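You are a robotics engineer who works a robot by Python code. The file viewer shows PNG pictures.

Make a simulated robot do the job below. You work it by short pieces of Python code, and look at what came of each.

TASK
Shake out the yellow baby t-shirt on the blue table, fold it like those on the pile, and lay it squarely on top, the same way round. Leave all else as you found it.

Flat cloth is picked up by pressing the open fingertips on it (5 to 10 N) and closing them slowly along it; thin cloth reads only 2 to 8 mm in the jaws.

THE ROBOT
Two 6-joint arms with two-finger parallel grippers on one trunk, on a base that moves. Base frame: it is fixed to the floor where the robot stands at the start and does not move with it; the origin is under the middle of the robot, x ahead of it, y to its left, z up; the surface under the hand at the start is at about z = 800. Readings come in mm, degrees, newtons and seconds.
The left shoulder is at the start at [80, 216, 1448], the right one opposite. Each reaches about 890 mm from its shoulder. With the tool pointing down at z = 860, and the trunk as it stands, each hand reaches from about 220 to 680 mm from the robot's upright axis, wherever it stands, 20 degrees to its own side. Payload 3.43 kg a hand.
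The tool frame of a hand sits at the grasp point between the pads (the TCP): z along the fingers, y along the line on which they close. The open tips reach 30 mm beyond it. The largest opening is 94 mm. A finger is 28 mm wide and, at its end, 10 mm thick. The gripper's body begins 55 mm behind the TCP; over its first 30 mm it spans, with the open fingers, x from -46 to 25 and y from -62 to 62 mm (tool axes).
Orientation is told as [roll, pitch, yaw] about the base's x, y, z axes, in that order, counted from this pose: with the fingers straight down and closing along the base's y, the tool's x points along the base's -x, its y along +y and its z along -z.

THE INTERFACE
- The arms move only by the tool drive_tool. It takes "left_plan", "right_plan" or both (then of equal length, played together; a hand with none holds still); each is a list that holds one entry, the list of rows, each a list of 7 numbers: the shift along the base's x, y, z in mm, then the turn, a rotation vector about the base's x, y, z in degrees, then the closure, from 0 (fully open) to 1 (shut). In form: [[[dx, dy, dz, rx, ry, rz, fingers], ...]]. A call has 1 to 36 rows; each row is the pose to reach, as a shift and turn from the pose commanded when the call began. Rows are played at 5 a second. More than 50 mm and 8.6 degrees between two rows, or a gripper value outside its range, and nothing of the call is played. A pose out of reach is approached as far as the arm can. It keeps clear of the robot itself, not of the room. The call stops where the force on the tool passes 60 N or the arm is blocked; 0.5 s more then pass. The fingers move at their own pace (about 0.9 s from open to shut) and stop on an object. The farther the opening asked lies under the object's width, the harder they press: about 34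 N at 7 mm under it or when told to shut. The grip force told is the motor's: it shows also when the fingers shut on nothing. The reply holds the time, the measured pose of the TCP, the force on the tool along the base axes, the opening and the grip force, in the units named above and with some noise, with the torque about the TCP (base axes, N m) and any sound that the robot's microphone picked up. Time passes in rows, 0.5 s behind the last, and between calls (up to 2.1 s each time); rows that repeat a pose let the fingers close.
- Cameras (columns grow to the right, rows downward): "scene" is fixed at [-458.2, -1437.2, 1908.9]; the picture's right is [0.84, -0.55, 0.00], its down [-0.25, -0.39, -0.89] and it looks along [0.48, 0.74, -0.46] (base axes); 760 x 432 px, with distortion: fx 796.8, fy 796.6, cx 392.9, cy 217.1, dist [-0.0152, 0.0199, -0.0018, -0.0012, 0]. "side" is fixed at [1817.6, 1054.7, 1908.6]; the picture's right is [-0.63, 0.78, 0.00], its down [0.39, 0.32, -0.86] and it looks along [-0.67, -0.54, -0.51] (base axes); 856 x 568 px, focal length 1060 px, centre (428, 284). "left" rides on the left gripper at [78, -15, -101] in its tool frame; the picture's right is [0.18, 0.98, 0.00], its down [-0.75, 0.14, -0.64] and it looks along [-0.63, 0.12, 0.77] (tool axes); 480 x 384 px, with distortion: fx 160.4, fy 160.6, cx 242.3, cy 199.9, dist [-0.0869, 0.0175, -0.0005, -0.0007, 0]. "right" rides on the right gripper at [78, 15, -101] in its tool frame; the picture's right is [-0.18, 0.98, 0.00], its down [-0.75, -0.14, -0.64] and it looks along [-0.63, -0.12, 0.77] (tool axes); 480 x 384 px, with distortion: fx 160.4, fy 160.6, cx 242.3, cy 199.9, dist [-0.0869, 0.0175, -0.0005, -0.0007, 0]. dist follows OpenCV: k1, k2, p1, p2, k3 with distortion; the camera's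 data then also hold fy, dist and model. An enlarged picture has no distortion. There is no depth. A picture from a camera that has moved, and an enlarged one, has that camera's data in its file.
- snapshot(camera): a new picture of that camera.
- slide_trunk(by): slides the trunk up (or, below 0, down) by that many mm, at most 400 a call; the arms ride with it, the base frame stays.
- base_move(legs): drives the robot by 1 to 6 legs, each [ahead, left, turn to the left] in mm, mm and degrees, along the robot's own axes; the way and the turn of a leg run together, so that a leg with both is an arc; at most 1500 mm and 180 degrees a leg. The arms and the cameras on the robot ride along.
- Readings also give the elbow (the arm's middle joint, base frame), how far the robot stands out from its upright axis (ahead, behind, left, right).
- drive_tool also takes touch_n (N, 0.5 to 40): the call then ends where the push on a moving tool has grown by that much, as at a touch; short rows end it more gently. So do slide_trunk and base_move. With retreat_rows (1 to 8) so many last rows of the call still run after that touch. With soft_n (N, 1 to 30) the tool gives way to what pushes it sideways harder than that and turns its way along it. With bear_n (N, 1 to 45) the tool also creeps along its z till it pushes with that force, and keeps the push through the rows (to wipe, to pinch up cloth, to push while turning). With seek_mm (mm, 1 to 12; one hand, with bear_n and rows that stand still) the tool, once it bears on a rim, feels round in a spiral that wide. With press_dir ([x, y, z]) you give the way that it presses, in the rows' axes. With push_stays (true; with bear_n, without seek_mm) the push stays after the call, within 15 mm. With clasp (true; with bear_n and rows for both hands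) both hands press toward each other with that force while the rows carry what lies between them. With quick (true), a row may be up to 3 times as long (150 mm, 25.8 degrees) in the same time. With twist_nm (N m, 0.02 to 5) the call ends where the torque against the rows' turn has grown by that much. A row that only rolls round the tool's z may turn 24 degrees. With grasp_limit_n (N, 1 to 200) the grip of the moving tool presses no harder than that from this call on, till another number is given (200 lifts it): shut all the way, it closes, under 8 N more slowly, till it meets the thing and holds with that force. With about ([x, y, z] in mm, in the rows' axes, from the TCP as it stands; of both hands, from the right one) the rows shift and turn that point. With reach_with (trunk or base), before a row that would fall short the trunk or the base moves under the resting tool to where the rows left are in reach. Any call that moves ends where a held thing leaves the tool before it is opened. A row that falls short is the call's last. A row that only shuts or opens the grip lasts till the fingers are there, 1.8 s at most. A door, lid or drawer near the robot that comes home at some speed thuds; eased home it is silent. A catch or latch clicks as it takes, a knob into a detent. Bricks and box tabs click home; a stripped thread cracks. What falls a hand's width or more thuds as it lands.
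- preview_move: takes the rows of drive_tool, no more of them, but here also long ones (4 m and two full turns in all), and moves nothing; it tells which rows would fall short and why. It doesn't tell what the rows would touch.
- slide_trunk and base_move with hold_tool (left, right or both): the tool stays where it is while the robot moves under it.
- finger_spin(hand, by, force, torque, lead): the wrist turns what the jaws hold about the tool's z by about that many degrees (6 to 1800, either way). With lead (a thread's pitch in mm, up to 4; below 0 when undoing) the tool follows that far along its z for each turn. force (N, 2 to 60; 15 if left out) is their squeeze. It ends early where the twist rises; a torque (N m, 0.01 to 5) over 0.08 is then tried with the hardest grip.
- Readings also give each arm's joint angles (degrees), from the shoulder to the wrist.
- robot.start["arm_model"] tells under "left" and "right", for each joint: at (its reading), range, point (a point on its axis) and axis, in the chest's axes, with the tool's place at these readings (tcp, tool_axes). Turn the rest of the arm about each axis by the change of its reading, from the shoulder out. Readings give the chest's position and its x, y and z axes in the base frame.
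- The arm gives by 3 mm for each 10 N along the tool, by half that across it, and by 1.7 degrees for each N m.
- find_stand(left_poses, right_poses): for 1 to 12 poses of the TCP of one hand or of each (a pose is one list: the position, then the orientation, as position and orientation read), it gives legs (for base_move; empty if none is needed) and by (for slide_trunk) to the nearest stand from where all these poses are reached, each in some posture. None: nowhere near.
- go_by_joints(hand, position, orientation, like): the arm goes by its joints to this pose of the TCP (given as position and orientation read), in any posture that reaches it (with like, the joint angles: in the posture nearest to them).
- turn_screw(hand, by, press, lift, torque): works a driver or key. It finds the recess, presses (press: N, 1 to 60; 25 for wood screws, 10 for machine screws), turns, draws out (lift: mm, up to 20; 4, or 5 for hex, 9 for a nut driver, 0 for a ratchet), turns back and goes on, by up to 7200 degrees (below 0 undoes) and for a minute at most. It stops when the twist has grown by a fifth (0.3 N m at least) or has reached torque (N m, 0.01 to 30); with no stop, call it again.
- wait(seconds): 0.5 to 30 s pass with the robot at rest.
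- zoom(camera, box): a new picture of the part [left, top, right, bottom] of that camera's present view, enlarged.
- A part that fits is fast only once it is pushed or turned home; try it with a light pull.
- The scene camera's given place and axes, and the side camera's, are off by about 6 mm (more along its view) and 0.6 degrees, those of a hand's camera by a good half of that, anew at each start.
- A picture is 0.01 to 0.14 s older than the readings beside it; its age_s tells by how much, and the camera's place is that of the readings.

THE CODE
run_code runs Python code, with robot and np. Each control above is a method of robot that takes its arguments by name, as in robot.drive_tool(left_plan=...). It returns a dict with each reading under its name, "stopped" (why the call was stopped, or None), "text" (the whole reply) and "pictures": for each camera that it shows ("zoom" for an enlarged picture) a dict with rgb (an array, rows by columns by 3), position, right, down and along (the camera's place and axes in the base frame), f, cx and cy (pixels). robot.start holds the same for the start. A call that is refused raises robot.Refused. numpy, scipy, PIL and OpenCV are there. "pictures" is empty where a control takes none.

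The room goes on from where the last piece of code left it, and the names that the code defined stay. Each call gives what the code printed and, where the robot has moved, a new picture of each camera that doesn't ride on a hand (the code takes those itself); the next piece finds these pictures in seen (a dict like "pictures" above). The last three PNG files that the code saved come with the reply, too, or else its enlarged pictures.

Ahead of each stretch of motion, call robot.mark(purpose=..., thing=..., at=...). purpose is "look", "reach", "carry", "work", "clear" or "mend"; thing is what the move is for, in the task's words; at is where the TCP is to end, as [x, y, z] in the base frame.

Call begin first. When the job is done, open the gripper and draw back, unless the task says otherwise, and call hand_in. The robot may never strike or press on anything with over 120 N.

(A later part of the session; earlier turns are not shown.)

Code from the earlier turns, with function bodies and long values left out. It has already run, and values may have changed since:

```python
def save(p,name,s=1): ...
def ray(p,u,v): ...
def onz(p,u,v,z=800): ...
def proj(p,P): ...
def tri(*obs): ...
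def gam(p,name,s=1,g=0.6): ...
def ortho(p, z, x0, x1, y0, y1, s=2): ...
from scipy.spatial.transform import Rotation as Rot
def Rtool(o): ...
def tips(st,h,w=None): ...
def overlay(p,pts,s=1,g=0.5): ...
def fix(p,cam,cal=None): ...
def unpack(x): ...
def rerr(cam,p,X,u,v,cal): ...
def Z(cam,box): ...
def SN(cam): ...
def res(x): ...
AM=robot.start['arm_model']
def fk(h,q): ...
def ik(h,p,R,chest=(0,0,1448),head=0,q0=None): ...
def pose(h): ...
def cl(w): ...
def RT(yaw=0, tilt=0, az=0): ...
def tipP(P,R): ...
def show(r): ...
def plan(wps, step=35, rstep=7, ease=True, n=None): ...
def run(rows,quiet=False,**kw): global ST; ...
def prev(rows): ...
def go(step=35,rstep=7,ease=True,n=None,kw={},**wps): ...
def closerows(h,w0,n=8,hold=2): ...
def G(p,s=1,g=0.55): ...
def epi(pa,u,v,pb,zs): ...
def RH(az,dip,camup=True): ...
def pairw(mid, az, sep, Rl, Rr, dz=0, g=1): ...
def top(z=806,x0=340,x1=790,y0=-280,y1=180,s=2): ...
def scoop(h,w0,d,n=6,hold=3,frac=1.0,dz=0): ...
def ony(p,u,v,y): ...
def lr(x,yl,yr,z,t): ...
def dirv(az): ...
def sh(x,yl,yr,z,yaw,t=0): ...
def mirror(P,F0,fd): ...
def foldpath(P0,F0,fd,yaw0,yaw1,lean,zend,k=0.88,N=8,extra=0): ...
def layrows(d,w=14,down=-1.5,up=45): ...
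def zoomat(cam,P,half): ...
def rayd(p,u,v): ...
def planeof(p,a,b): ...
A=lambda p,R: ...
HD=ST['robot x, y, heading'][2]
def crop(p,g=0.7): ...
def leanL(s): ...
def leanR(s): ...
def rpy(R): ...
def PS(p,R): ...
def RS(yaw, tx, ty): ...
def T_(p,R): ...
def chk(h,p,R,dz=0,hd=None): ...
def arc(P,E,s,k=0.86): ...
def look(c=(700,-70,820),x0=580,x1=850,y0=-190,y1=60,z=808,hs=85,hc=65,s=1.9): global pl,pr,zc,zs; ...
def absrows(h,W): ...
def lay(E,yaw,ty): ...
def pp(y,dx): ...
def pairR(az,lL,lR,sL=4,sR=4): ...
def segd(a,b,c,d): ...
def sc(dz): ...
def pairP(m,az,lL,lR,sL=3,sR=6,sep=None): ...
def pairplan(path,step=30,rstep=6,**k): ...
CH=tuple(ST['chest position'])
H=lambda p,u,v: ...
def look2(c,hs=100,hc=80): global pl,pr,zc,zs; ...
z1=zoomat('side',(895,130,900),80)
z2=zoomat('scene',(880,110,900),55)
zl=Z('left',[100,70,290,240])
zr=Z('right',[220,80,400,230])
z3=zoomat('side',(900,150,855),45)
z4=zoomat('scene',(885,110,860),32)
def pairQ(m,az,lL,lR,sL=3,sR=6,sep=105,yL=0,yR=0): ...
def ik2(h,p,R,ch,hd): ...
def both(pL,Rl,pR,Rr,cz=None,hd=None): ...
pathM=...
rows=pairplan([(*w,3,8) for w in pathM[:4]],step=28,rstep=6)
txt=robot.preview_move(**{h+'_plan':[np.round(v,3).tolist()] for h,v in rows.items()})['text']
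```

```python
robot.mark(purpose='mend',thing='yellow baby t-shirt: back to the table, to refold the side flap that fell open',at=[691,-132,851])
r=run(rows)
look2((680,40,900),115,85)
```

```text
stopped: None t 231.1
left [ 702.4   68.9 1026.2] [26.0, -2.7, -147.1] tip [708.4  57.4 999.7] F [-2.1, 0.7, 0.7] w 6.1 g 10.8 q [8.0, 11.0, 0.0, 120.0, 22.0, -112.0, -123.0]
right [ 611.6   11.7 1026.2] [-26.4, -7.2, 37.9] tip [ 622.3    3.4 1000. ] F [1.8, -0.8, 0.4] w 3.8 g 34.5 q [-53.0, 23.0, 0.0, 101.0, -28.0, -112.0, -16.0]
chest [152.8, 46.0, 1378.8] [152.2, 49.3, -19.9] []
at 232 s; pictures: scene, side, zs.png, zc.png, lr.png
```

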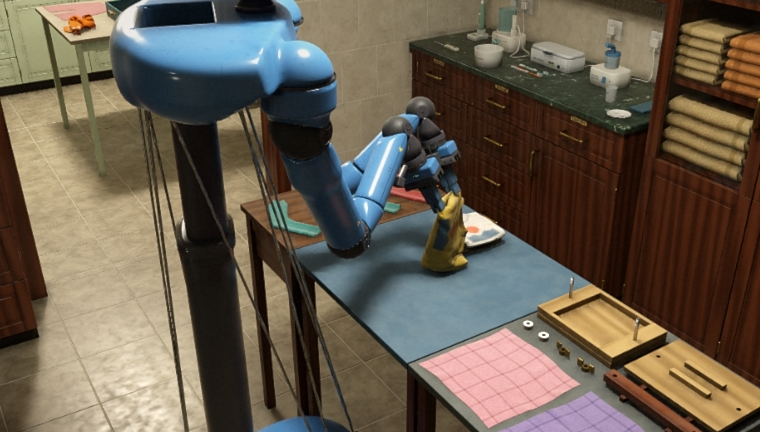

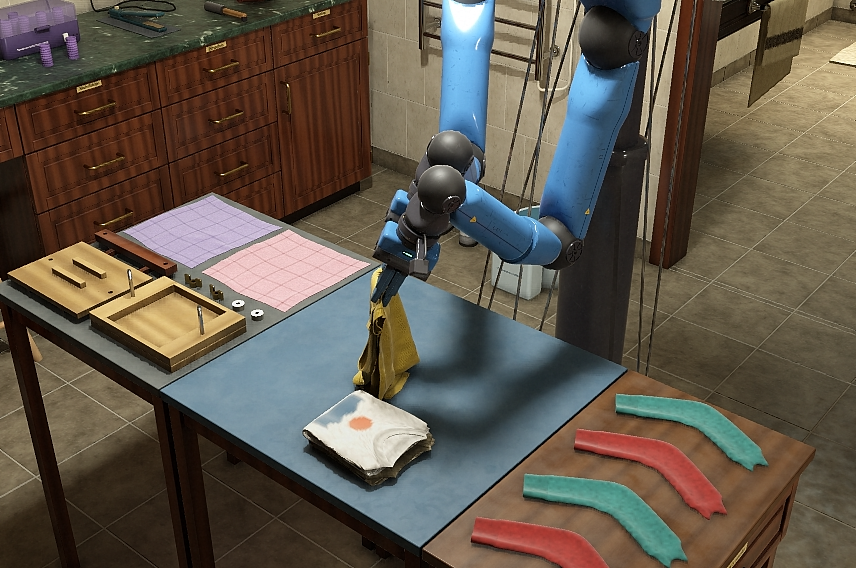

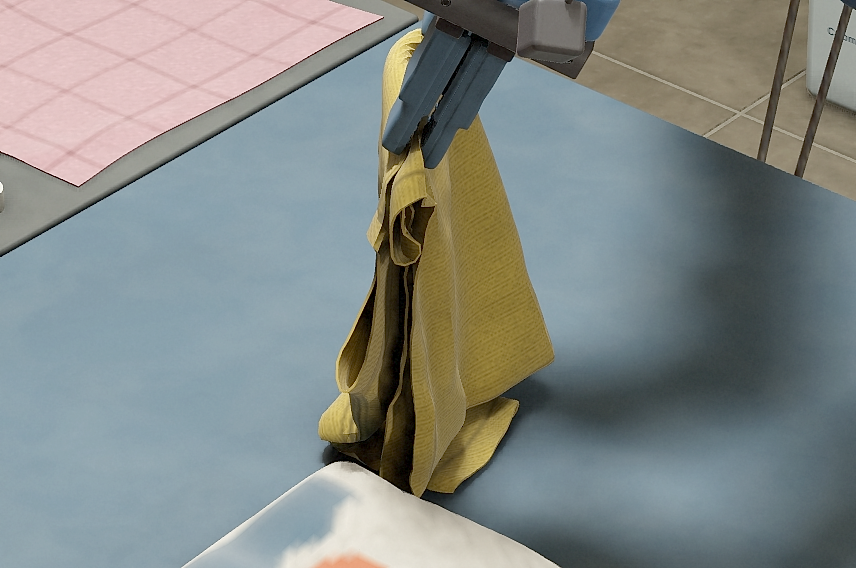

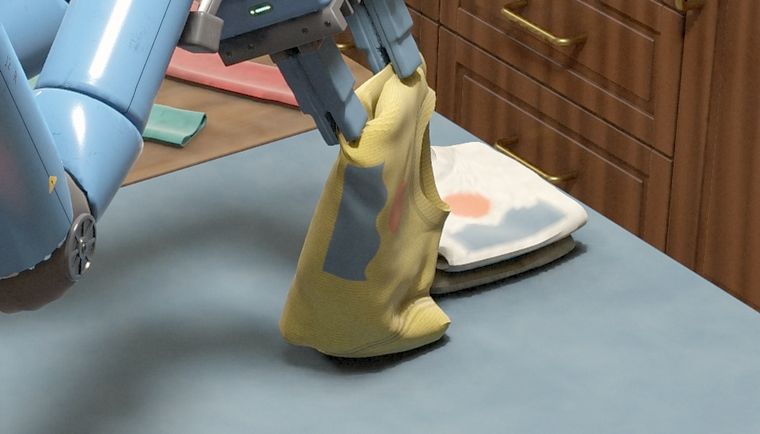

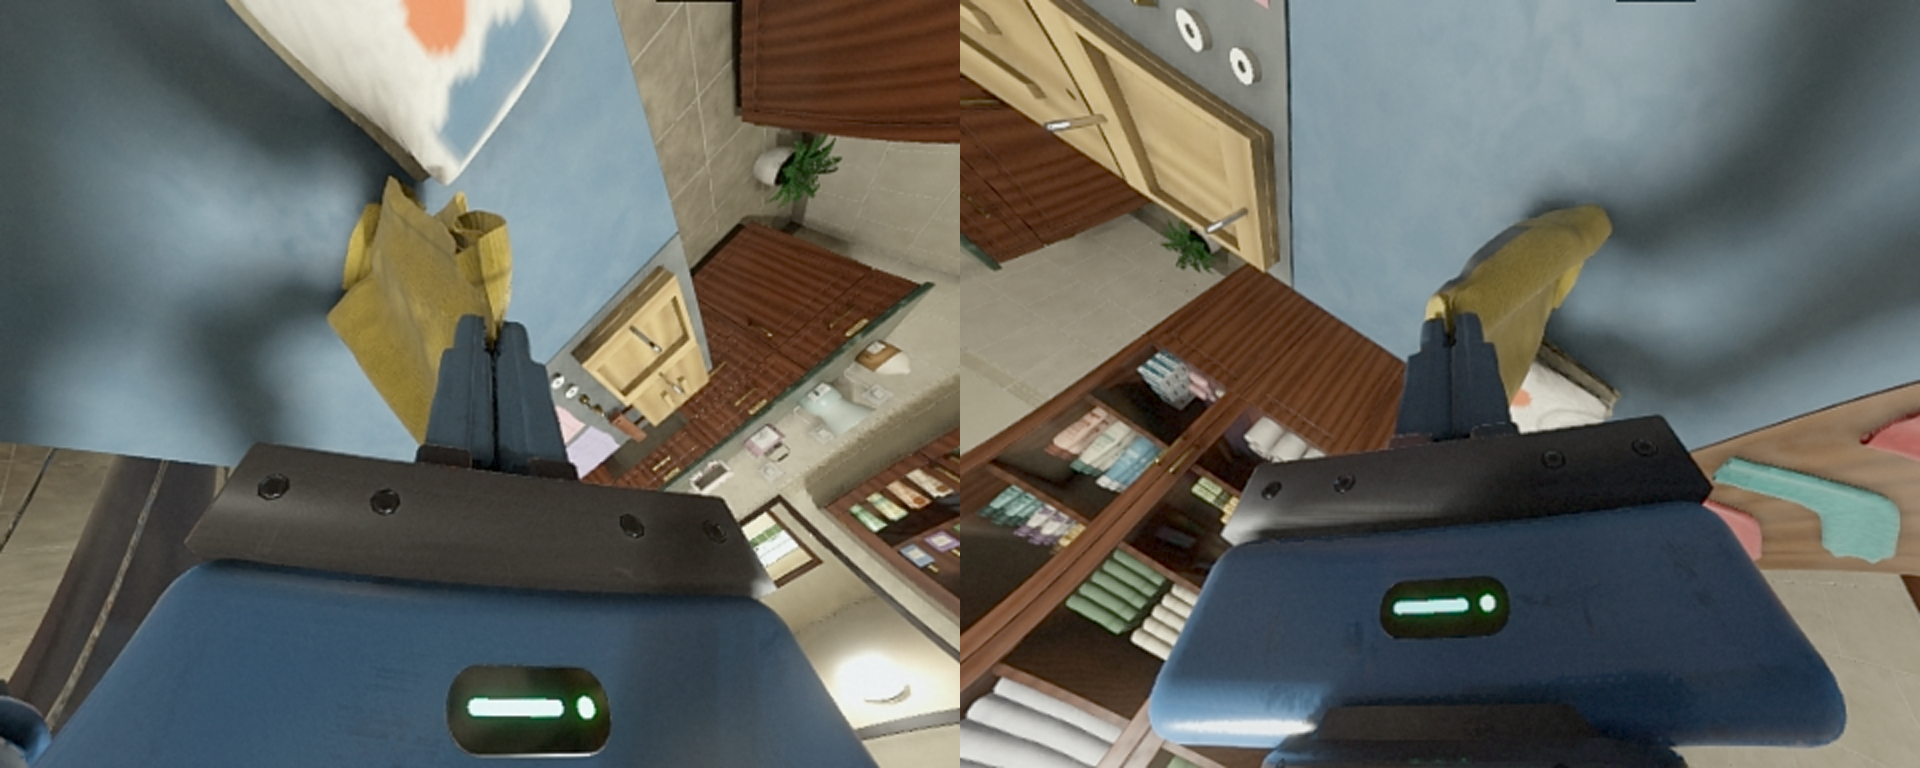

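```python
pathM=[([652,-22,985],22,20,20),([645,-80,950],14,12,10),([642,-130,900],7,3,0),([640,-160,855],3,0,-4),([640,-172,817],2,-2,-6)]
for w in pathM: both(*pairP(*w,sR=8))
rows=pairplan([(*w,3,8) for w in pathM],step=22,rstep=6)
txt=robot.preview_move(**{h+'_plan':[np.round(v,3).tolist()] for h,v in rows.items()})['text'];print(len(rows['left']),txt)
if txt.startswith('every row'):
    robot.mark(purpose='mend',thing='yellow baby t-shirt: lay it flat on the table again',at=[691,-171,846])
    r=run(rows)
    look((660,-50,815),540,800,-210,130,808,105,75,1.4)
```

```text
[699.  -3. 985.] [605. -41. 985.] L [ 113.   18. -115. -126.] 0.0 R [ 106.  -23. -115.  -10.] 3.4 clear 108
[694. -68. 950.] [596. -92. 950.] L [  99.   11. -112. -128.] 0.0 R [ 108.  -11. -114.   -5.] 0.0 clear 111
[ 692. -124.  900.] [ 592. -136.  900.] L [  78.    4. -106. -130.] 0.0 R [ 104.    0. -107.   -3.] 0.0 clear 113
[ 691. -157.  855.] [ 589. -163.  855.] L [  61.    2.  -97. -131.] 0.0 R [  99.    5. -100.   -3.] 0.0 clear 117
[ 691. -170.  817.] [ 589. -174.  817.] L [  46.    1.  -88. -131.] 0.0 R [ 93.   7. -93.  -5.] 0.0 clear 120
16 right hand would fall short: row 4, 5 (row 4: joint 5 at its end (1 is at the shoulder); short by 16.0 mm and 4.0 degrees; another posture of the arm reaches the last pose; with reach_with the robot looks for a place from which the rows are in reach)
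at 232 s; pictures: scene, side
```

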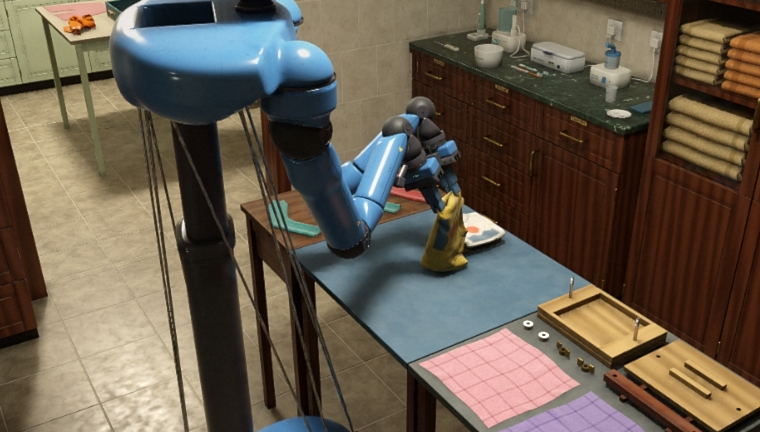

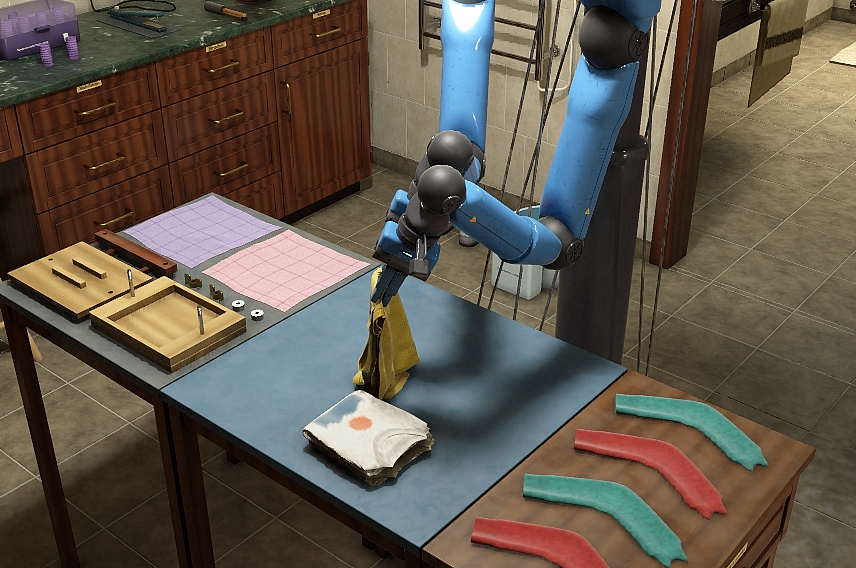

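```python
pathM=[([658,-22,978],26,21,20),([650,-80,942],17,13,10),([644,-130,898],8,3,0),([640,-160,855],3,0,-4),([640,-172,817],2,-2,-6)]
rows=pairplan([(*w,3,9) for w in pathM],step=22,rstep=6)
def ptxt(rows): return robot.preview_move(**{h+'_plan':[np.round(v,3).tolist()] for h,v in rows.items()})['text']
txt=ptxt(rows);print(len(rows['left']),txt)
if txt.startswith('every row'):
    robot.mark(purpose='mend',thing='yellow baby t-shirt: lay it flat on the table again',at=[691,-171,846])
    r=run(rows)
    look((660,-50,815),540,800,-210,130,808,105,75,1.4)
```

```text
16 every row is in reach
stopped: None t 235.4
left [ 692.6 -171.2  846.9] [-1.7, -3.2, -175.8] tip [ 690.9 -170.4  817.5] F [-0.7, -1.4, 1.6] w 5.9 g 10.6 q [-25.0, 38.0, 0.0, 46.0, 1.0, -88.0, -131.0]
right [ 585.3 -176.8  846.7] [6.1, -9.0, 2.7] tip [ 589.7 -173.5  817.7] F [-0.2, 0.6, 2.5] w 3.8 g 34.1 q [-18.0, 7.0, 0.0, 94.0, 7.0, -92.0, -5.0]
chest [152.6, 46.2, 1378.8] [152.2, 49.3, -19.9] []
at 235 s; pictures: scene, side, lr.png, z.png, o.png
```

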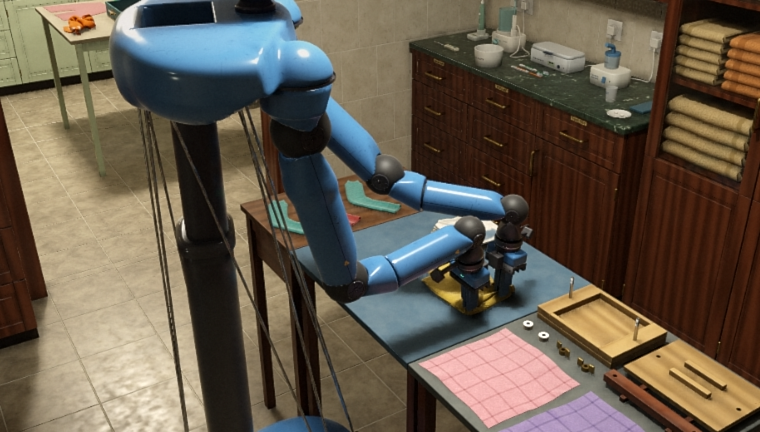

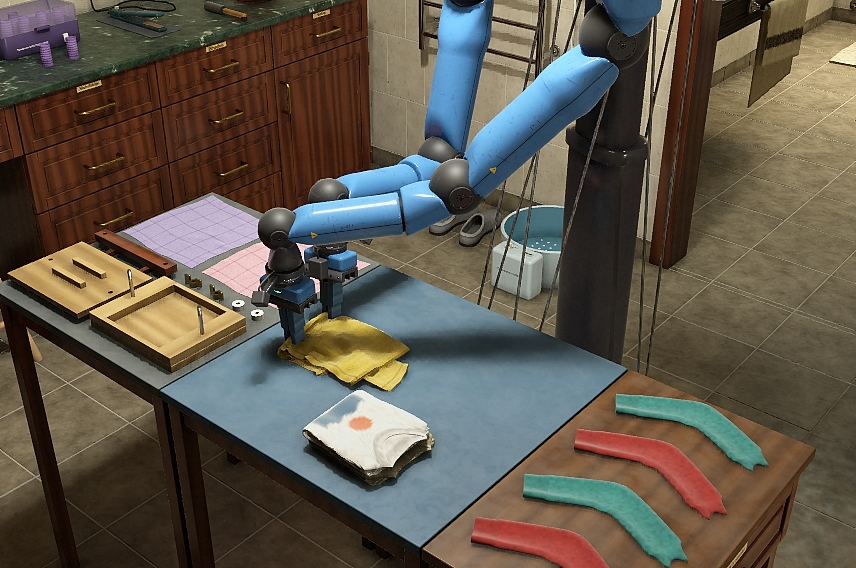

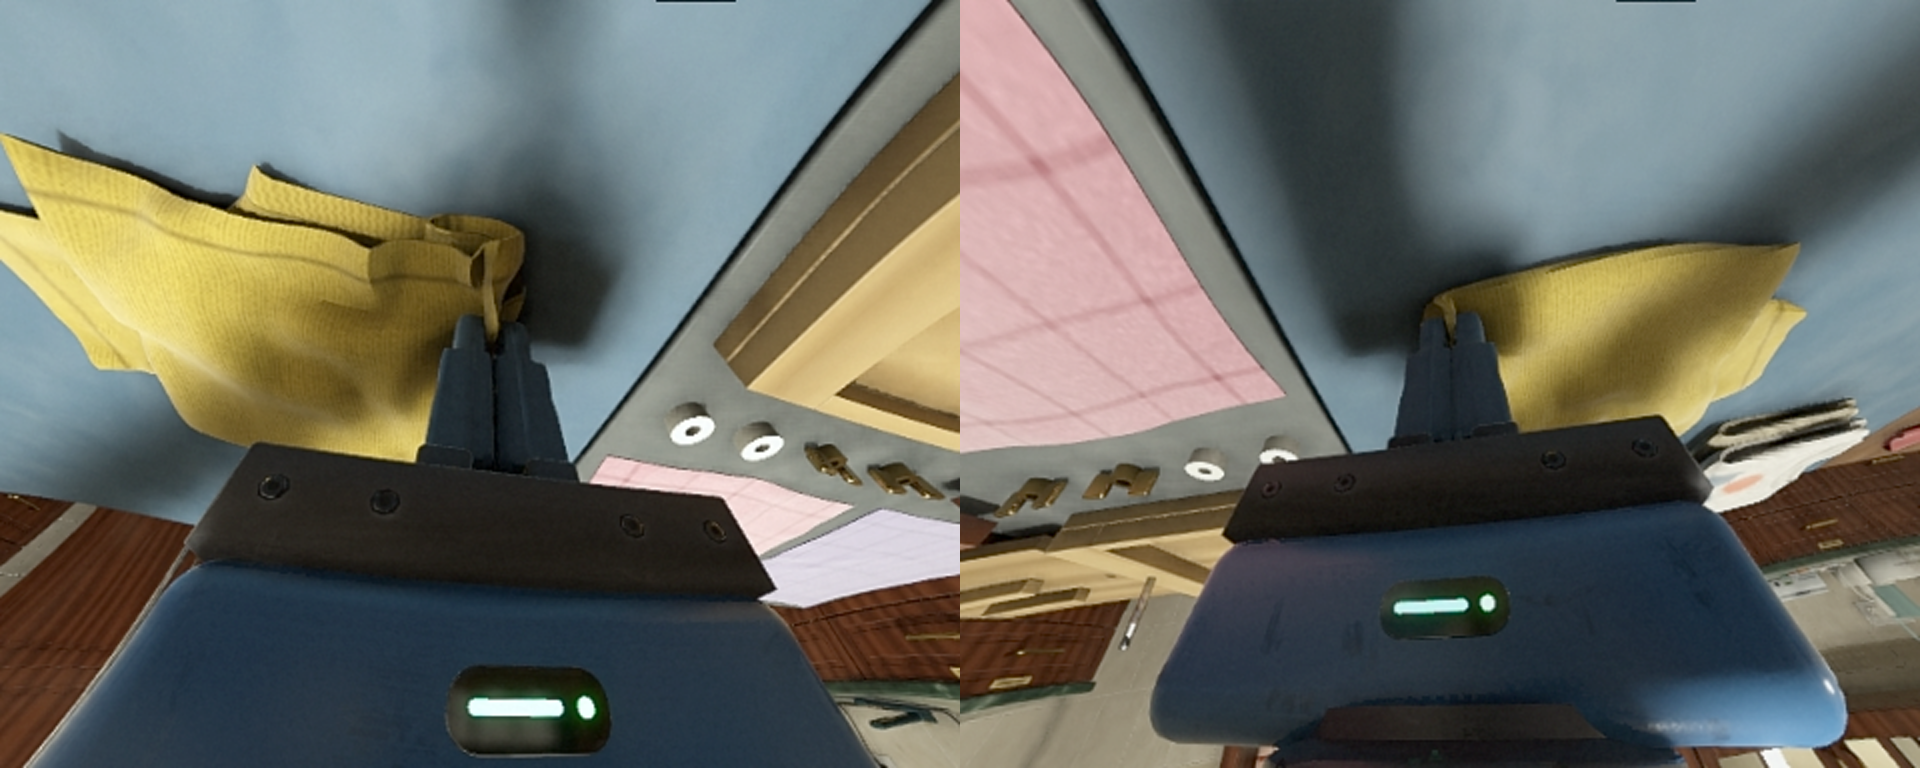

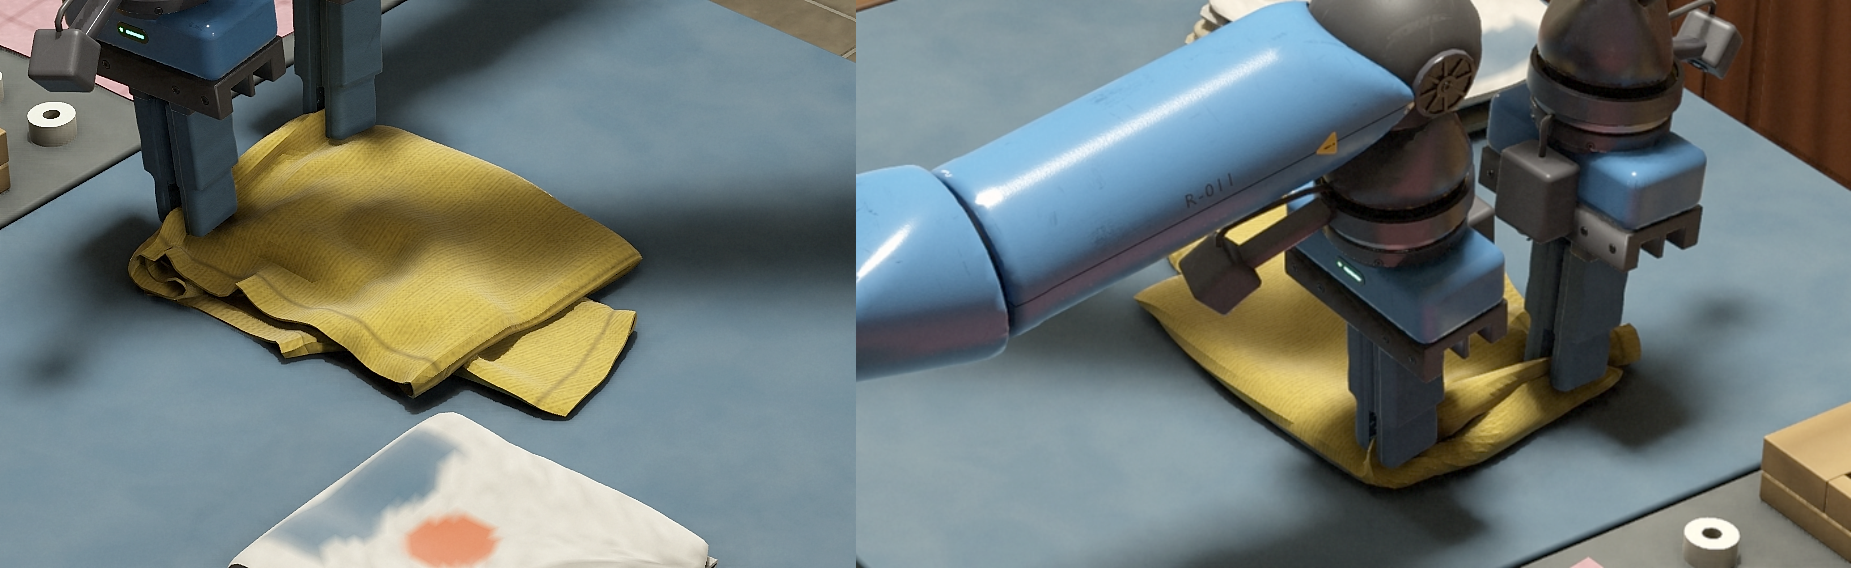

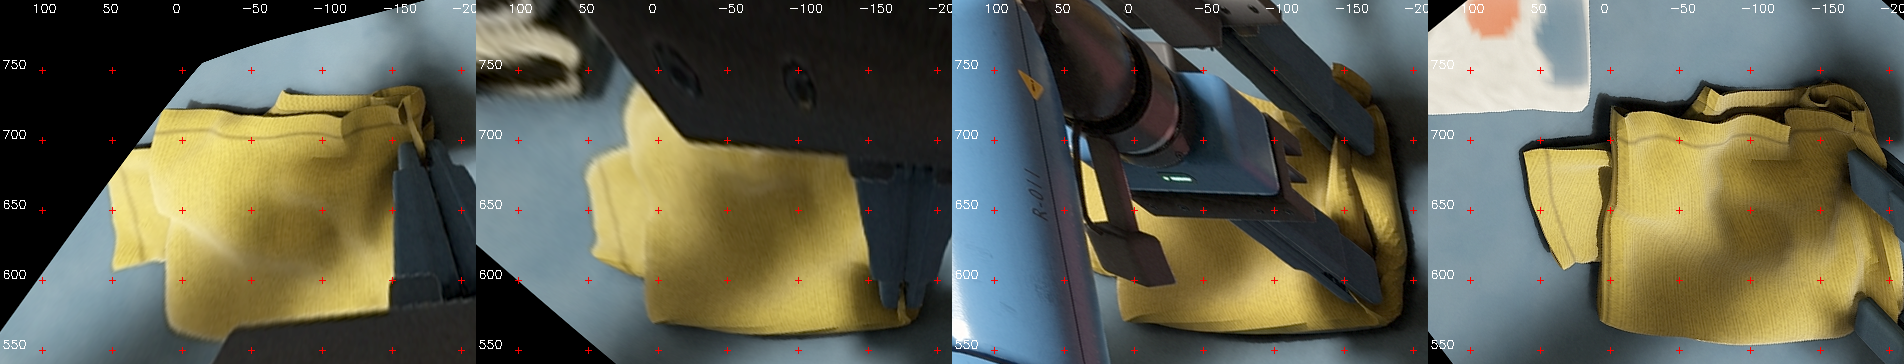

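```python
a_=layrows(dirv(-88),w=16,down=-5,up=50);b_=layrows(dirv(-88),w=16,down=-5,up=50)
a_[-1,1]+=12;b_[-1,1]+=8
rows={'left':a_,'right':b_}
txt=ptxt(rows);print(txt)
if txt.startswith('every row'):
    robot.mark(purpose='mend',thing='yellow baby t-shirt: let go of the right edge and stroke it flat',at=[693,-177,897])
    r=run(rows)
    look((660,-70,815),540,790,-220,100,808,105,75,1.5)
```

```text
every row is in reach
stopped: None t 238.1
left [ 693.  -177.5  896.2] [-2.1, -2.9, -175.7] tip [ 691.4 -176.5  866.8] F [1.0, -0.9, 0.6] w 16.0 g 0.1 q [-25.0, 38.0, 0.0, 56.0, 1.0, -98.0, -130.0]
right [ 586.2 -187.9  895.6] [6.1, -9.0, 2.7] tip [ 590.6 -184.6  866.6] F [0.8, 0.1, -0.4] w 15.7 g 0.1 q [-16.0, 8.0, 0.0, 101.0, 7.0, -101.0, -5.0]
chest [153.1, 45.6, 1378.7] [152.2, 49.3, -19.9] []
at 238 s; pictures: scene, side, lr.png, z.png, o.png
```

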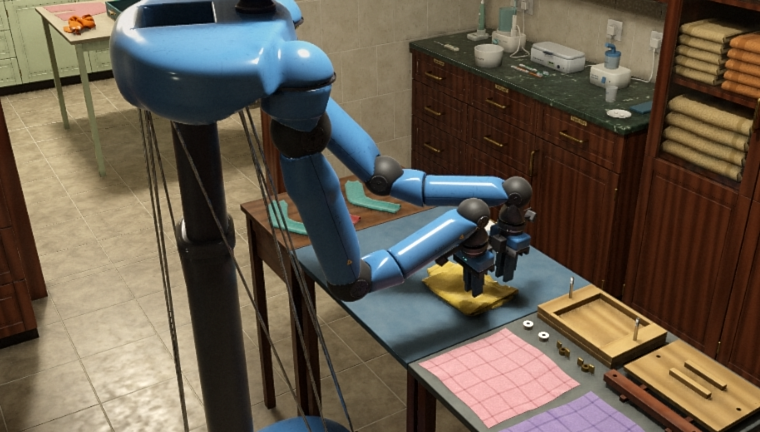

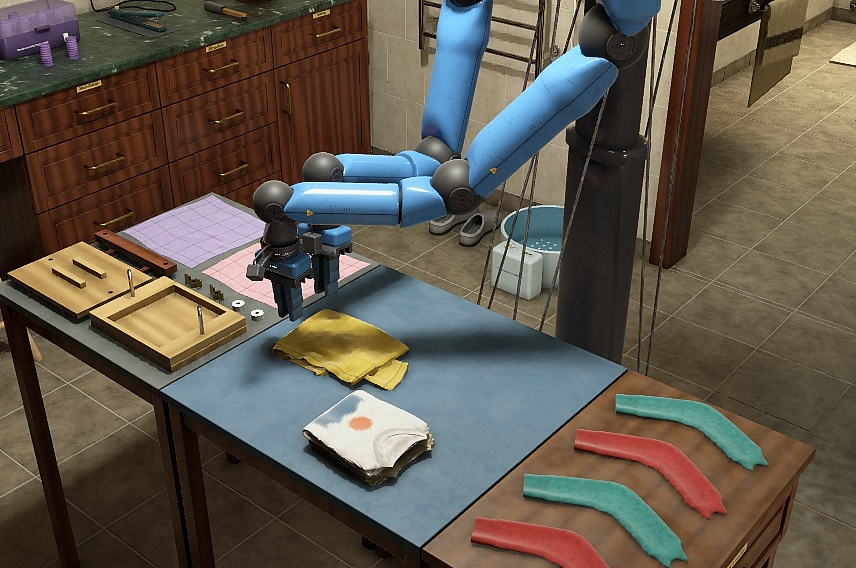

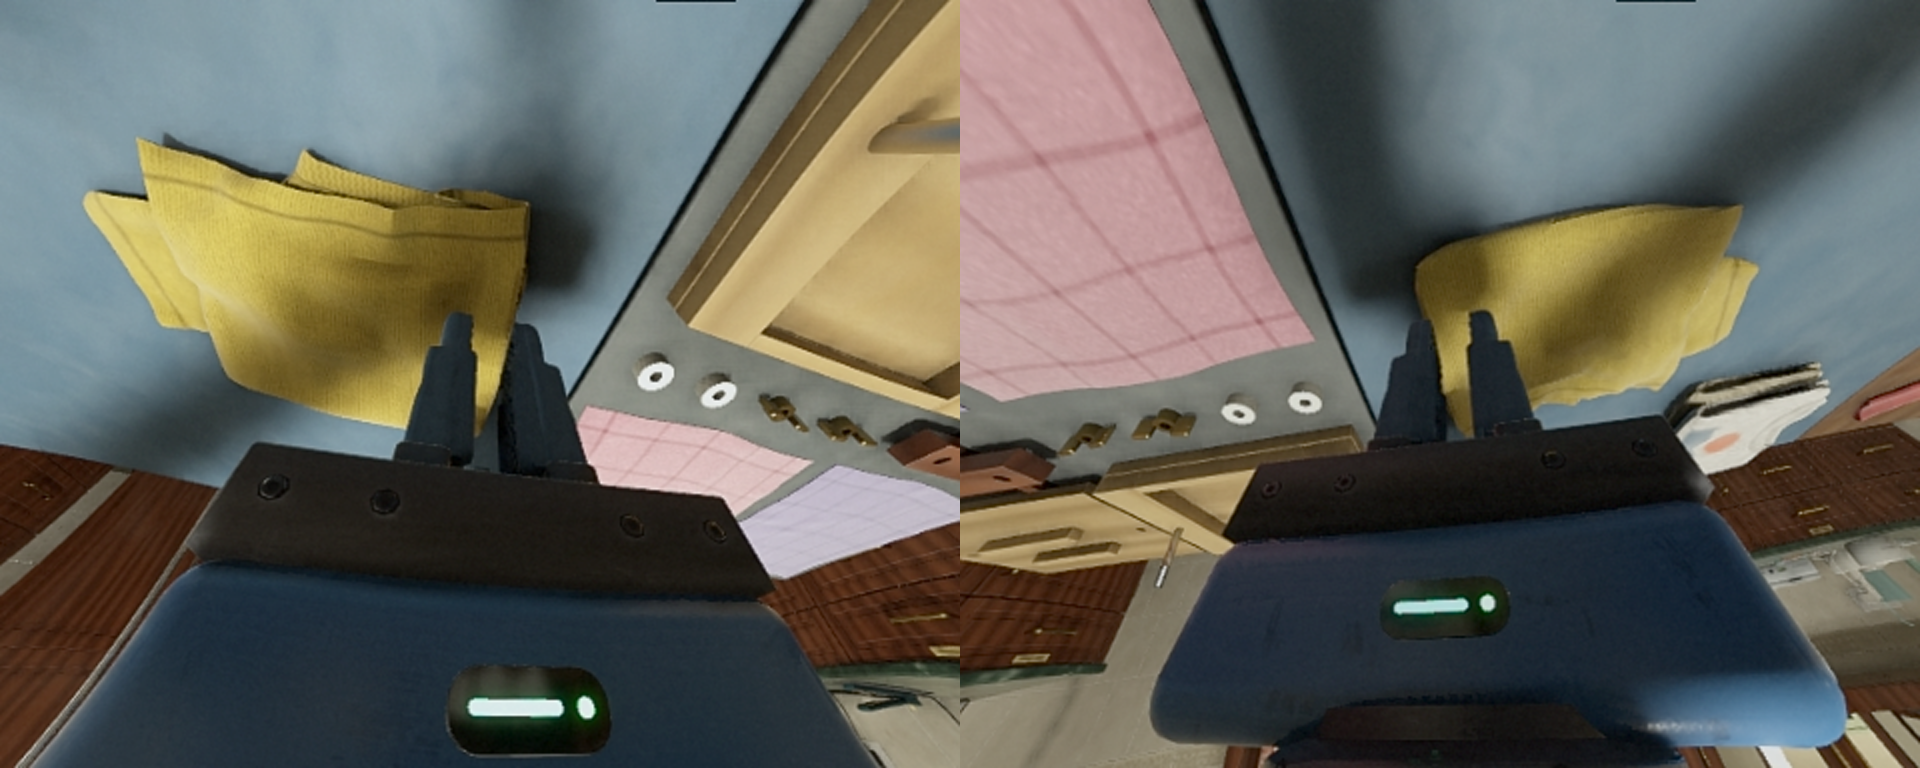

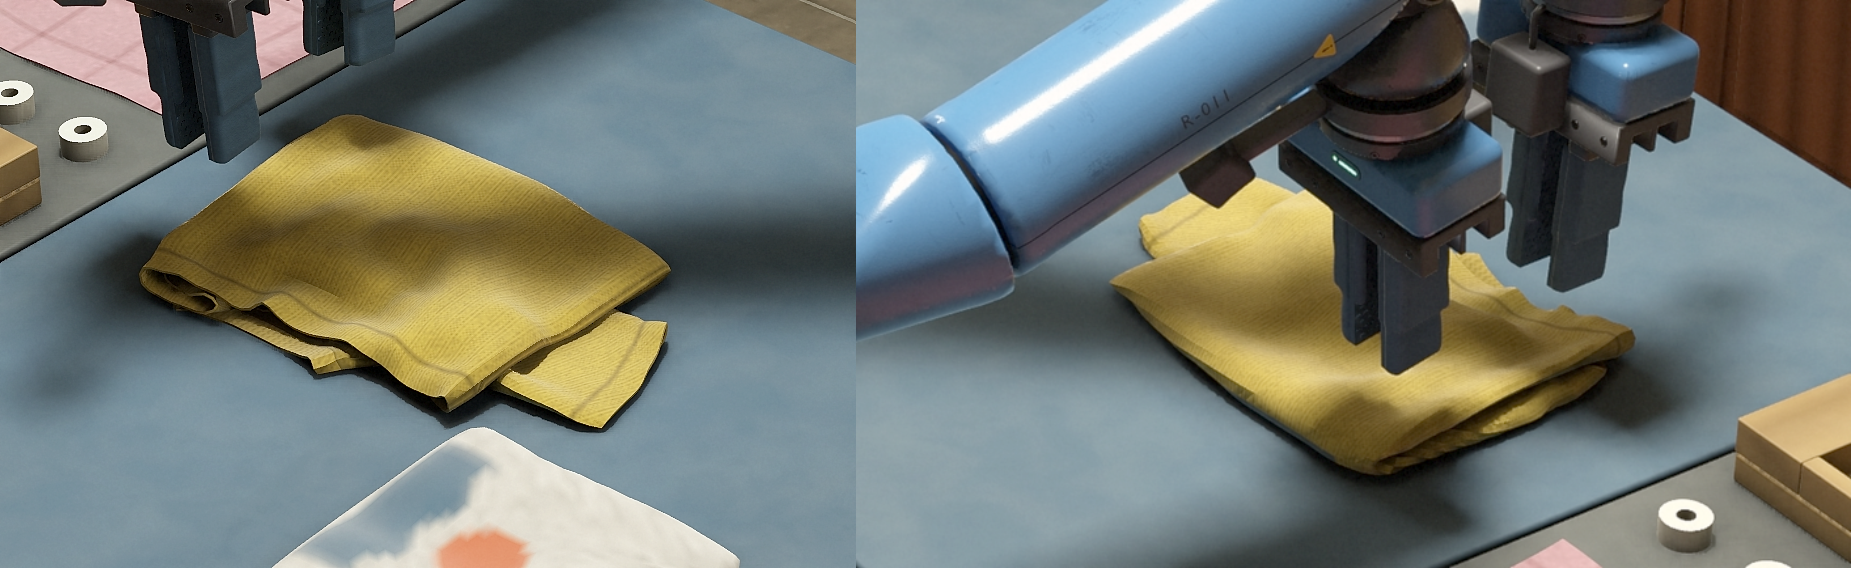

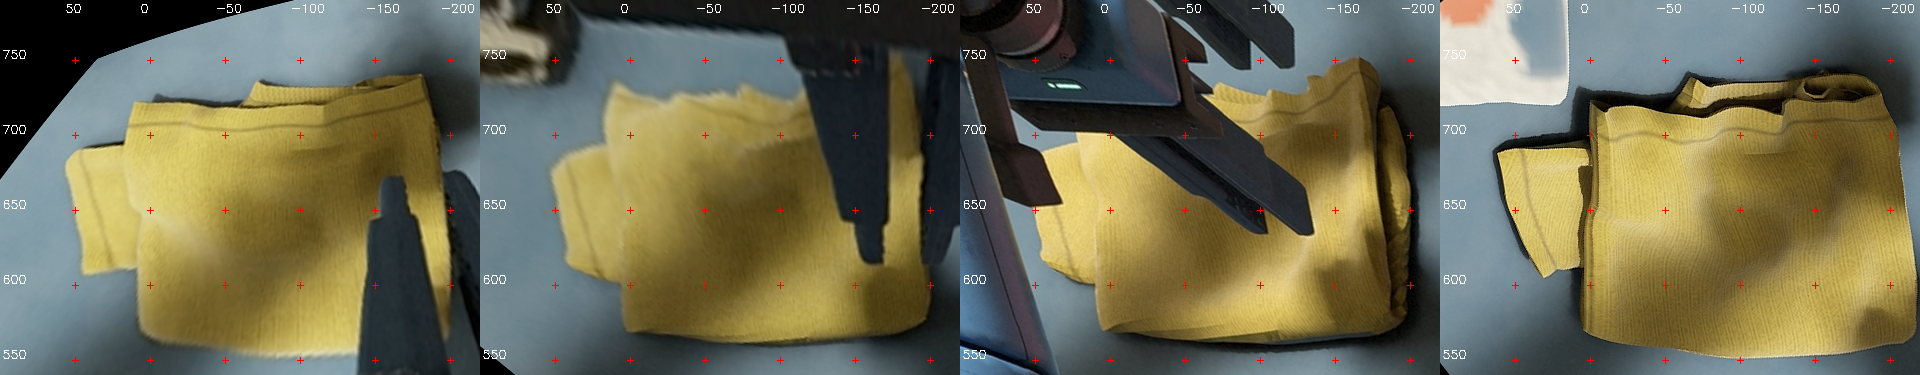

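```python
def pairX(pL,pR,yL,yR,txL,tyL,txR,tyR,w):
    Rl=RS(yL,txL,tyL);Rr=RS(yR,txR,tyR);return (T_(pL,Rl),Rl,cl(w)),(T_(pR,Rr),Rr,cl(w))
W=[pairX([712,-120,882],[620,-185,880],-148,32,-2,-2,6,5,22),pairX([722,-55,888],[680,-180,886],-118,62,-2,-2,2,3,26),pairX([719,-12,888],[728,-175,888],-90,92,-4,0,-3,0,29)]
rows=plan({'left':[w[0] for w in W],'right':[w[1] for w in W]},step=35,rstep=7.5)
txt=ptxt(rows);print(len(rows['left']),txt)
both([719,-12,804],RS(-90,-4,0),[728,-175,808],RS(92,-3,0),cz=1344)
if txt.startswith('every row'):
    robot.mark(purpose='mend',thing='yellow baby t-shirt: take the hem to open the half fold',at=[721,-12,882])
    r=run(rows)
    ST=robot.slide_trunk(by=-35);show(ST);CH=tuple(ST['chest position'])
    look((700,-90,815),640,780,-220,70,812,90,70,1.6)
```

```text
13 every row is in reach
[719 -12 804] [ 728 -175  808] L [  76.    2. -103.  -61.] 0.0 R [ 43.   0. -89. -91.] 0.0 clear 163
stopped: None t 241.7
left [721.1 -11.9 917.7] [-3.9, -0.2, -90.2] tip [719.1 -12.  888.3] F [-0.8, -1.9, -0.3] w 29.0 g 0.1 q [-8.0, 24.0, 0.0, 84.0, 2.0, -111.0, -61.0]
right [ 729.1 -174.2  917.8] [3.1, 0.2, 91.9] tip [ 727.5 -174.4  888.3] F [0.8, -0.9, -0.6] w 28.6 g 0.0 q [-21.0, 41.0, 0.0, 54.0, -0.0, -98.0, -91.0]
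chest [153.0, 45.9, 1378.7] [152.2, 49.3, -19.9] []
stopped: None t 242.8
left [720.7 -11.4 882.8] [-3.8, -0.2, -90.2] tip [718.7 -11.5 853.4] F [-0.2, -1.0, 0.5] w 29.0 g 0.1 q [-8.0, 23.0, 0.0, 84.0, 2.0, -111.0, -61.0]
right [ 729.2 -174.1  883.6] [3.0, 0.2, 91.9] tip [ 727.7 -174.3  854.1] F [1.7, 0.4, -0.2] w 28.6 g 0.1 q [-21.0, 41.0, 0.0, 54.0, -0.0, -98.0, -91.0]
chest [152.4, 46.1, 1344.2] [152.2, 49.3, -19.9] []
at 243 s; pictures: scene, side, lr.png, z.png, o.png
```

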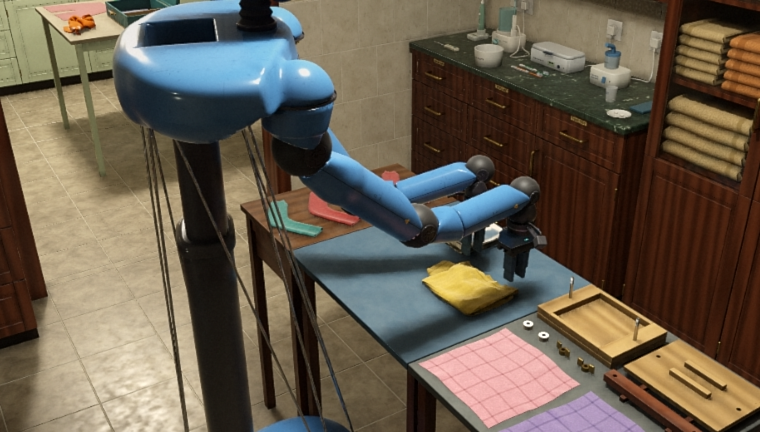

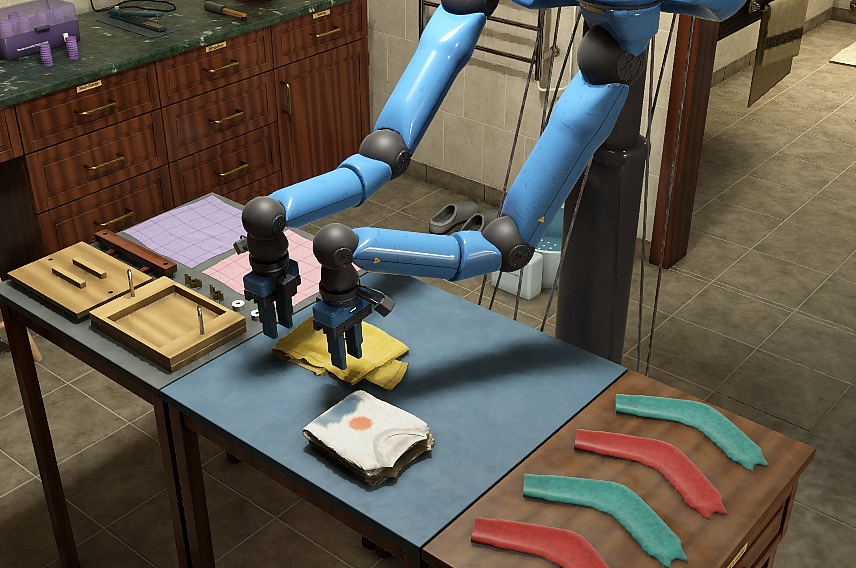

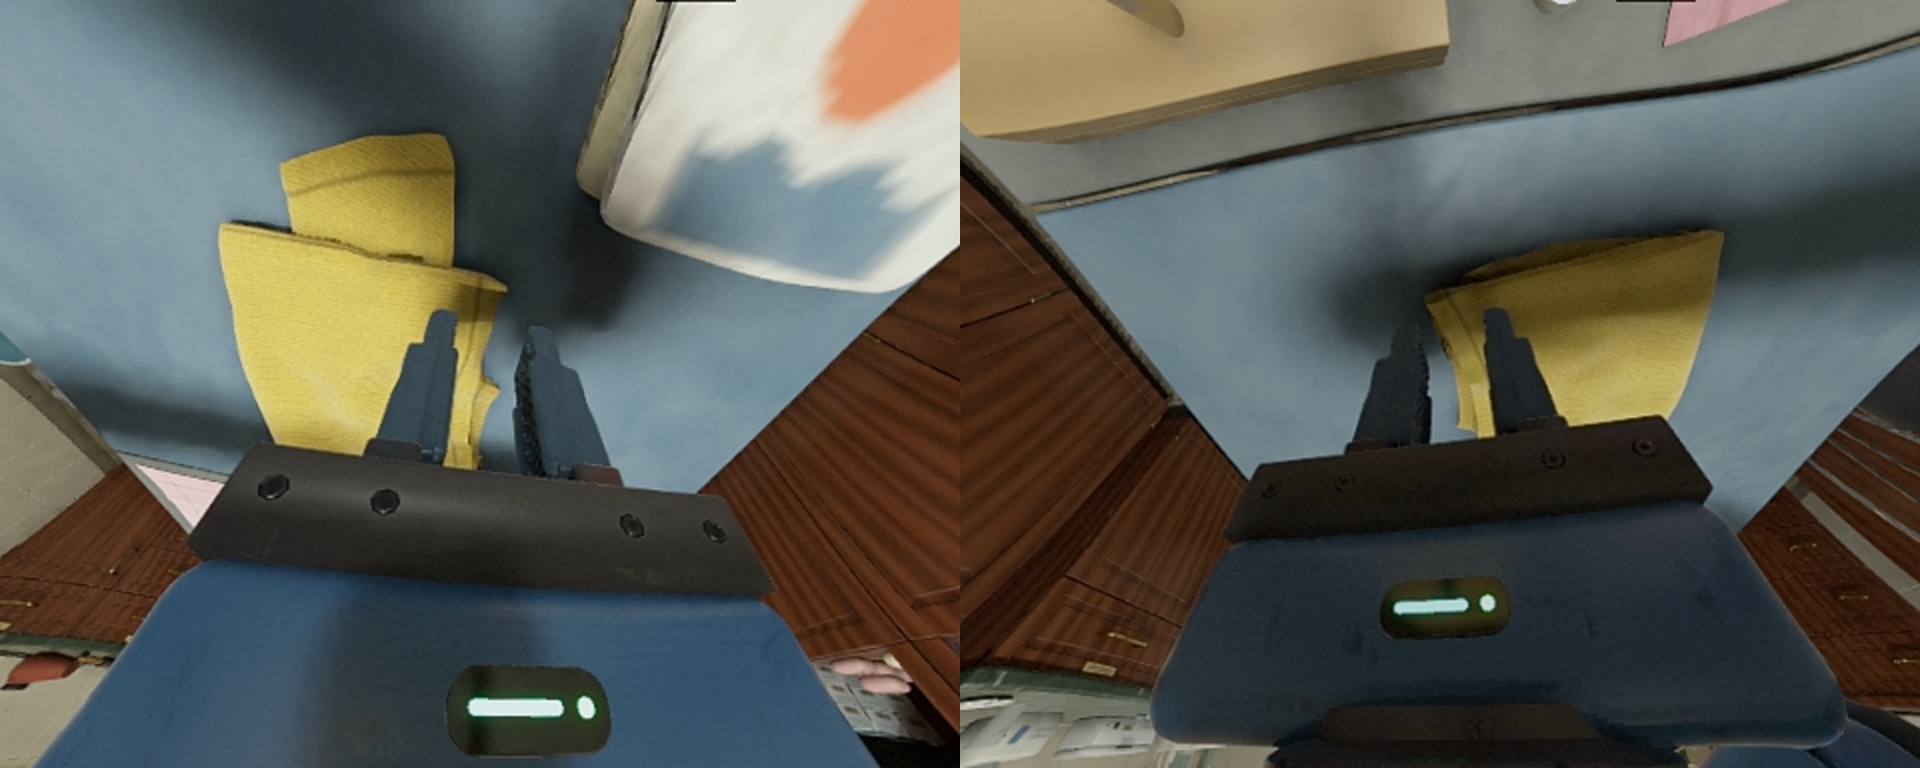

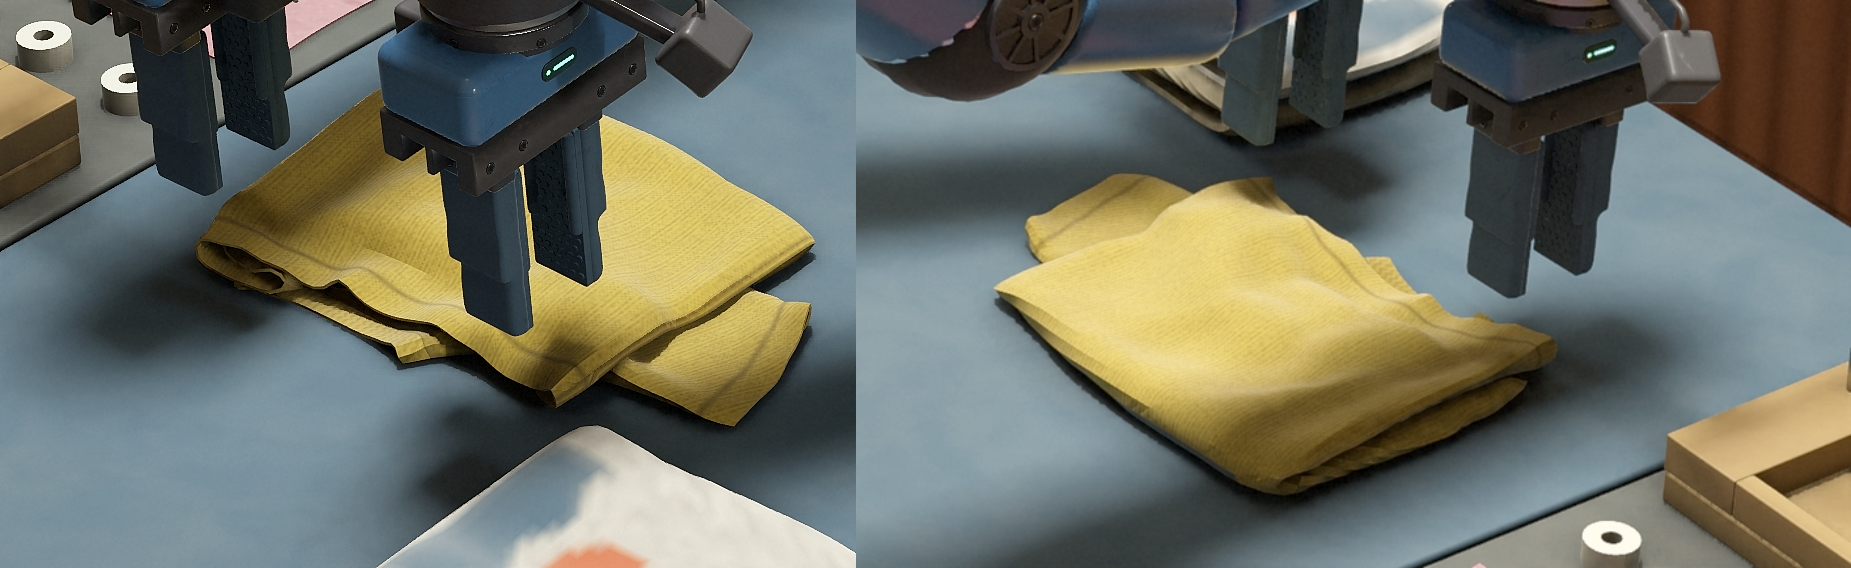

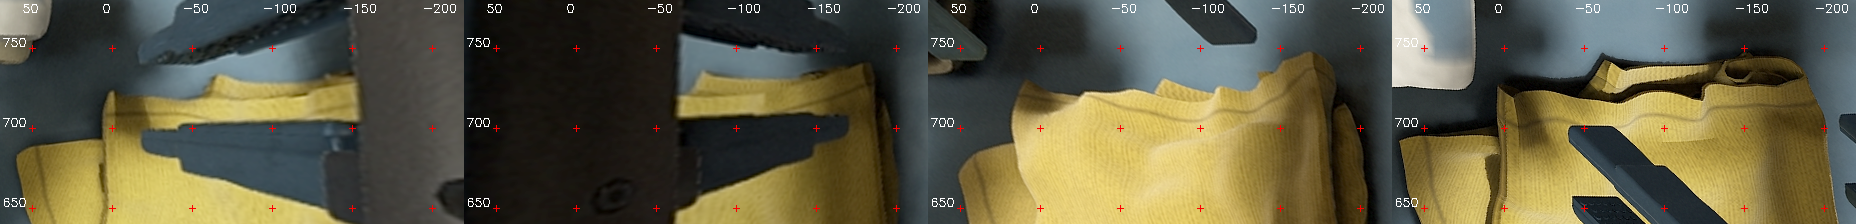

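```python
Rl=RS(-90,-5,0);Rr=RS(95,-3,0)
gL=np.array([714.5,-12,804.]);gR=np.array([733,-172,808.])
rows=plan({'left':[(T_(gL+[0,0,22],Rl),Rl,cl(29)),(T_(gL,Rl),Rl,cl(29))],'right':[(T_(gR+[0,0,22],Rr),Rr,cl(29)),(T_(gR,Rr),Rr,cl(29))]},step=15)
def app(rows,h,extra):
    last=rows[h][-1].copy();e=extra.copy();e[:,:3]+=last[:3];e[:,3:6]=last[3:6];return np.vstack([rows[h],last[None],e])
rows={'left':app(rows,'left',scoop('left',29,dirv(180),n=5,hold=2,frac=.9)),'right':app(rows,'right',scoop('right',29,dirv(185),n=5,hold=2,frac=.9,dz=1))}
txt=ptxt(rows);print(len(rows['left']),txt)
if txt.startswith('every row'):
    r=run(rows)
    pl=SN('left');pr=SN('right')
    save({'rgb':np.hstack([crop(pl,.6),crop(pr,.55)])},'lr.png')
    zs=zoomat('side',(720,-90,815),80);gam(zs,'zs.png',1,.6)
    zc=zoomat('scene',(700,-130,815),55);gam(zc,'zc.png',1,.55)
```

```text
13 every row is in reach
stopped: None t 245.8
left [706.4 -12.4 834.9] [-5.0, -0.2, -90.2] tip [703.8 -12.5 805.5] F [0.9, -1.1, 3.0] w 2.5 g 34.3 q [-9.0, 21.0, 0.0, 79.0, 3.0, -104.0, -61.0]
right [ 723.4 -173.1  838.3] [3.1, -0.7, 95.4] tip [ 721.8 -172.9  808.8] F [0.4, -0.7, 0.4] w 2.9 g 11.8 q [-21.0, 41.0, 0.0, 47.0, 0.0, -91.0, -94.0]
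chest [152.7, 46.1, 1344.2] [152.2, 49.3, -19.9] []
at 246 s; pictures: scene, side, lr.png, zs.png, zc.png
```

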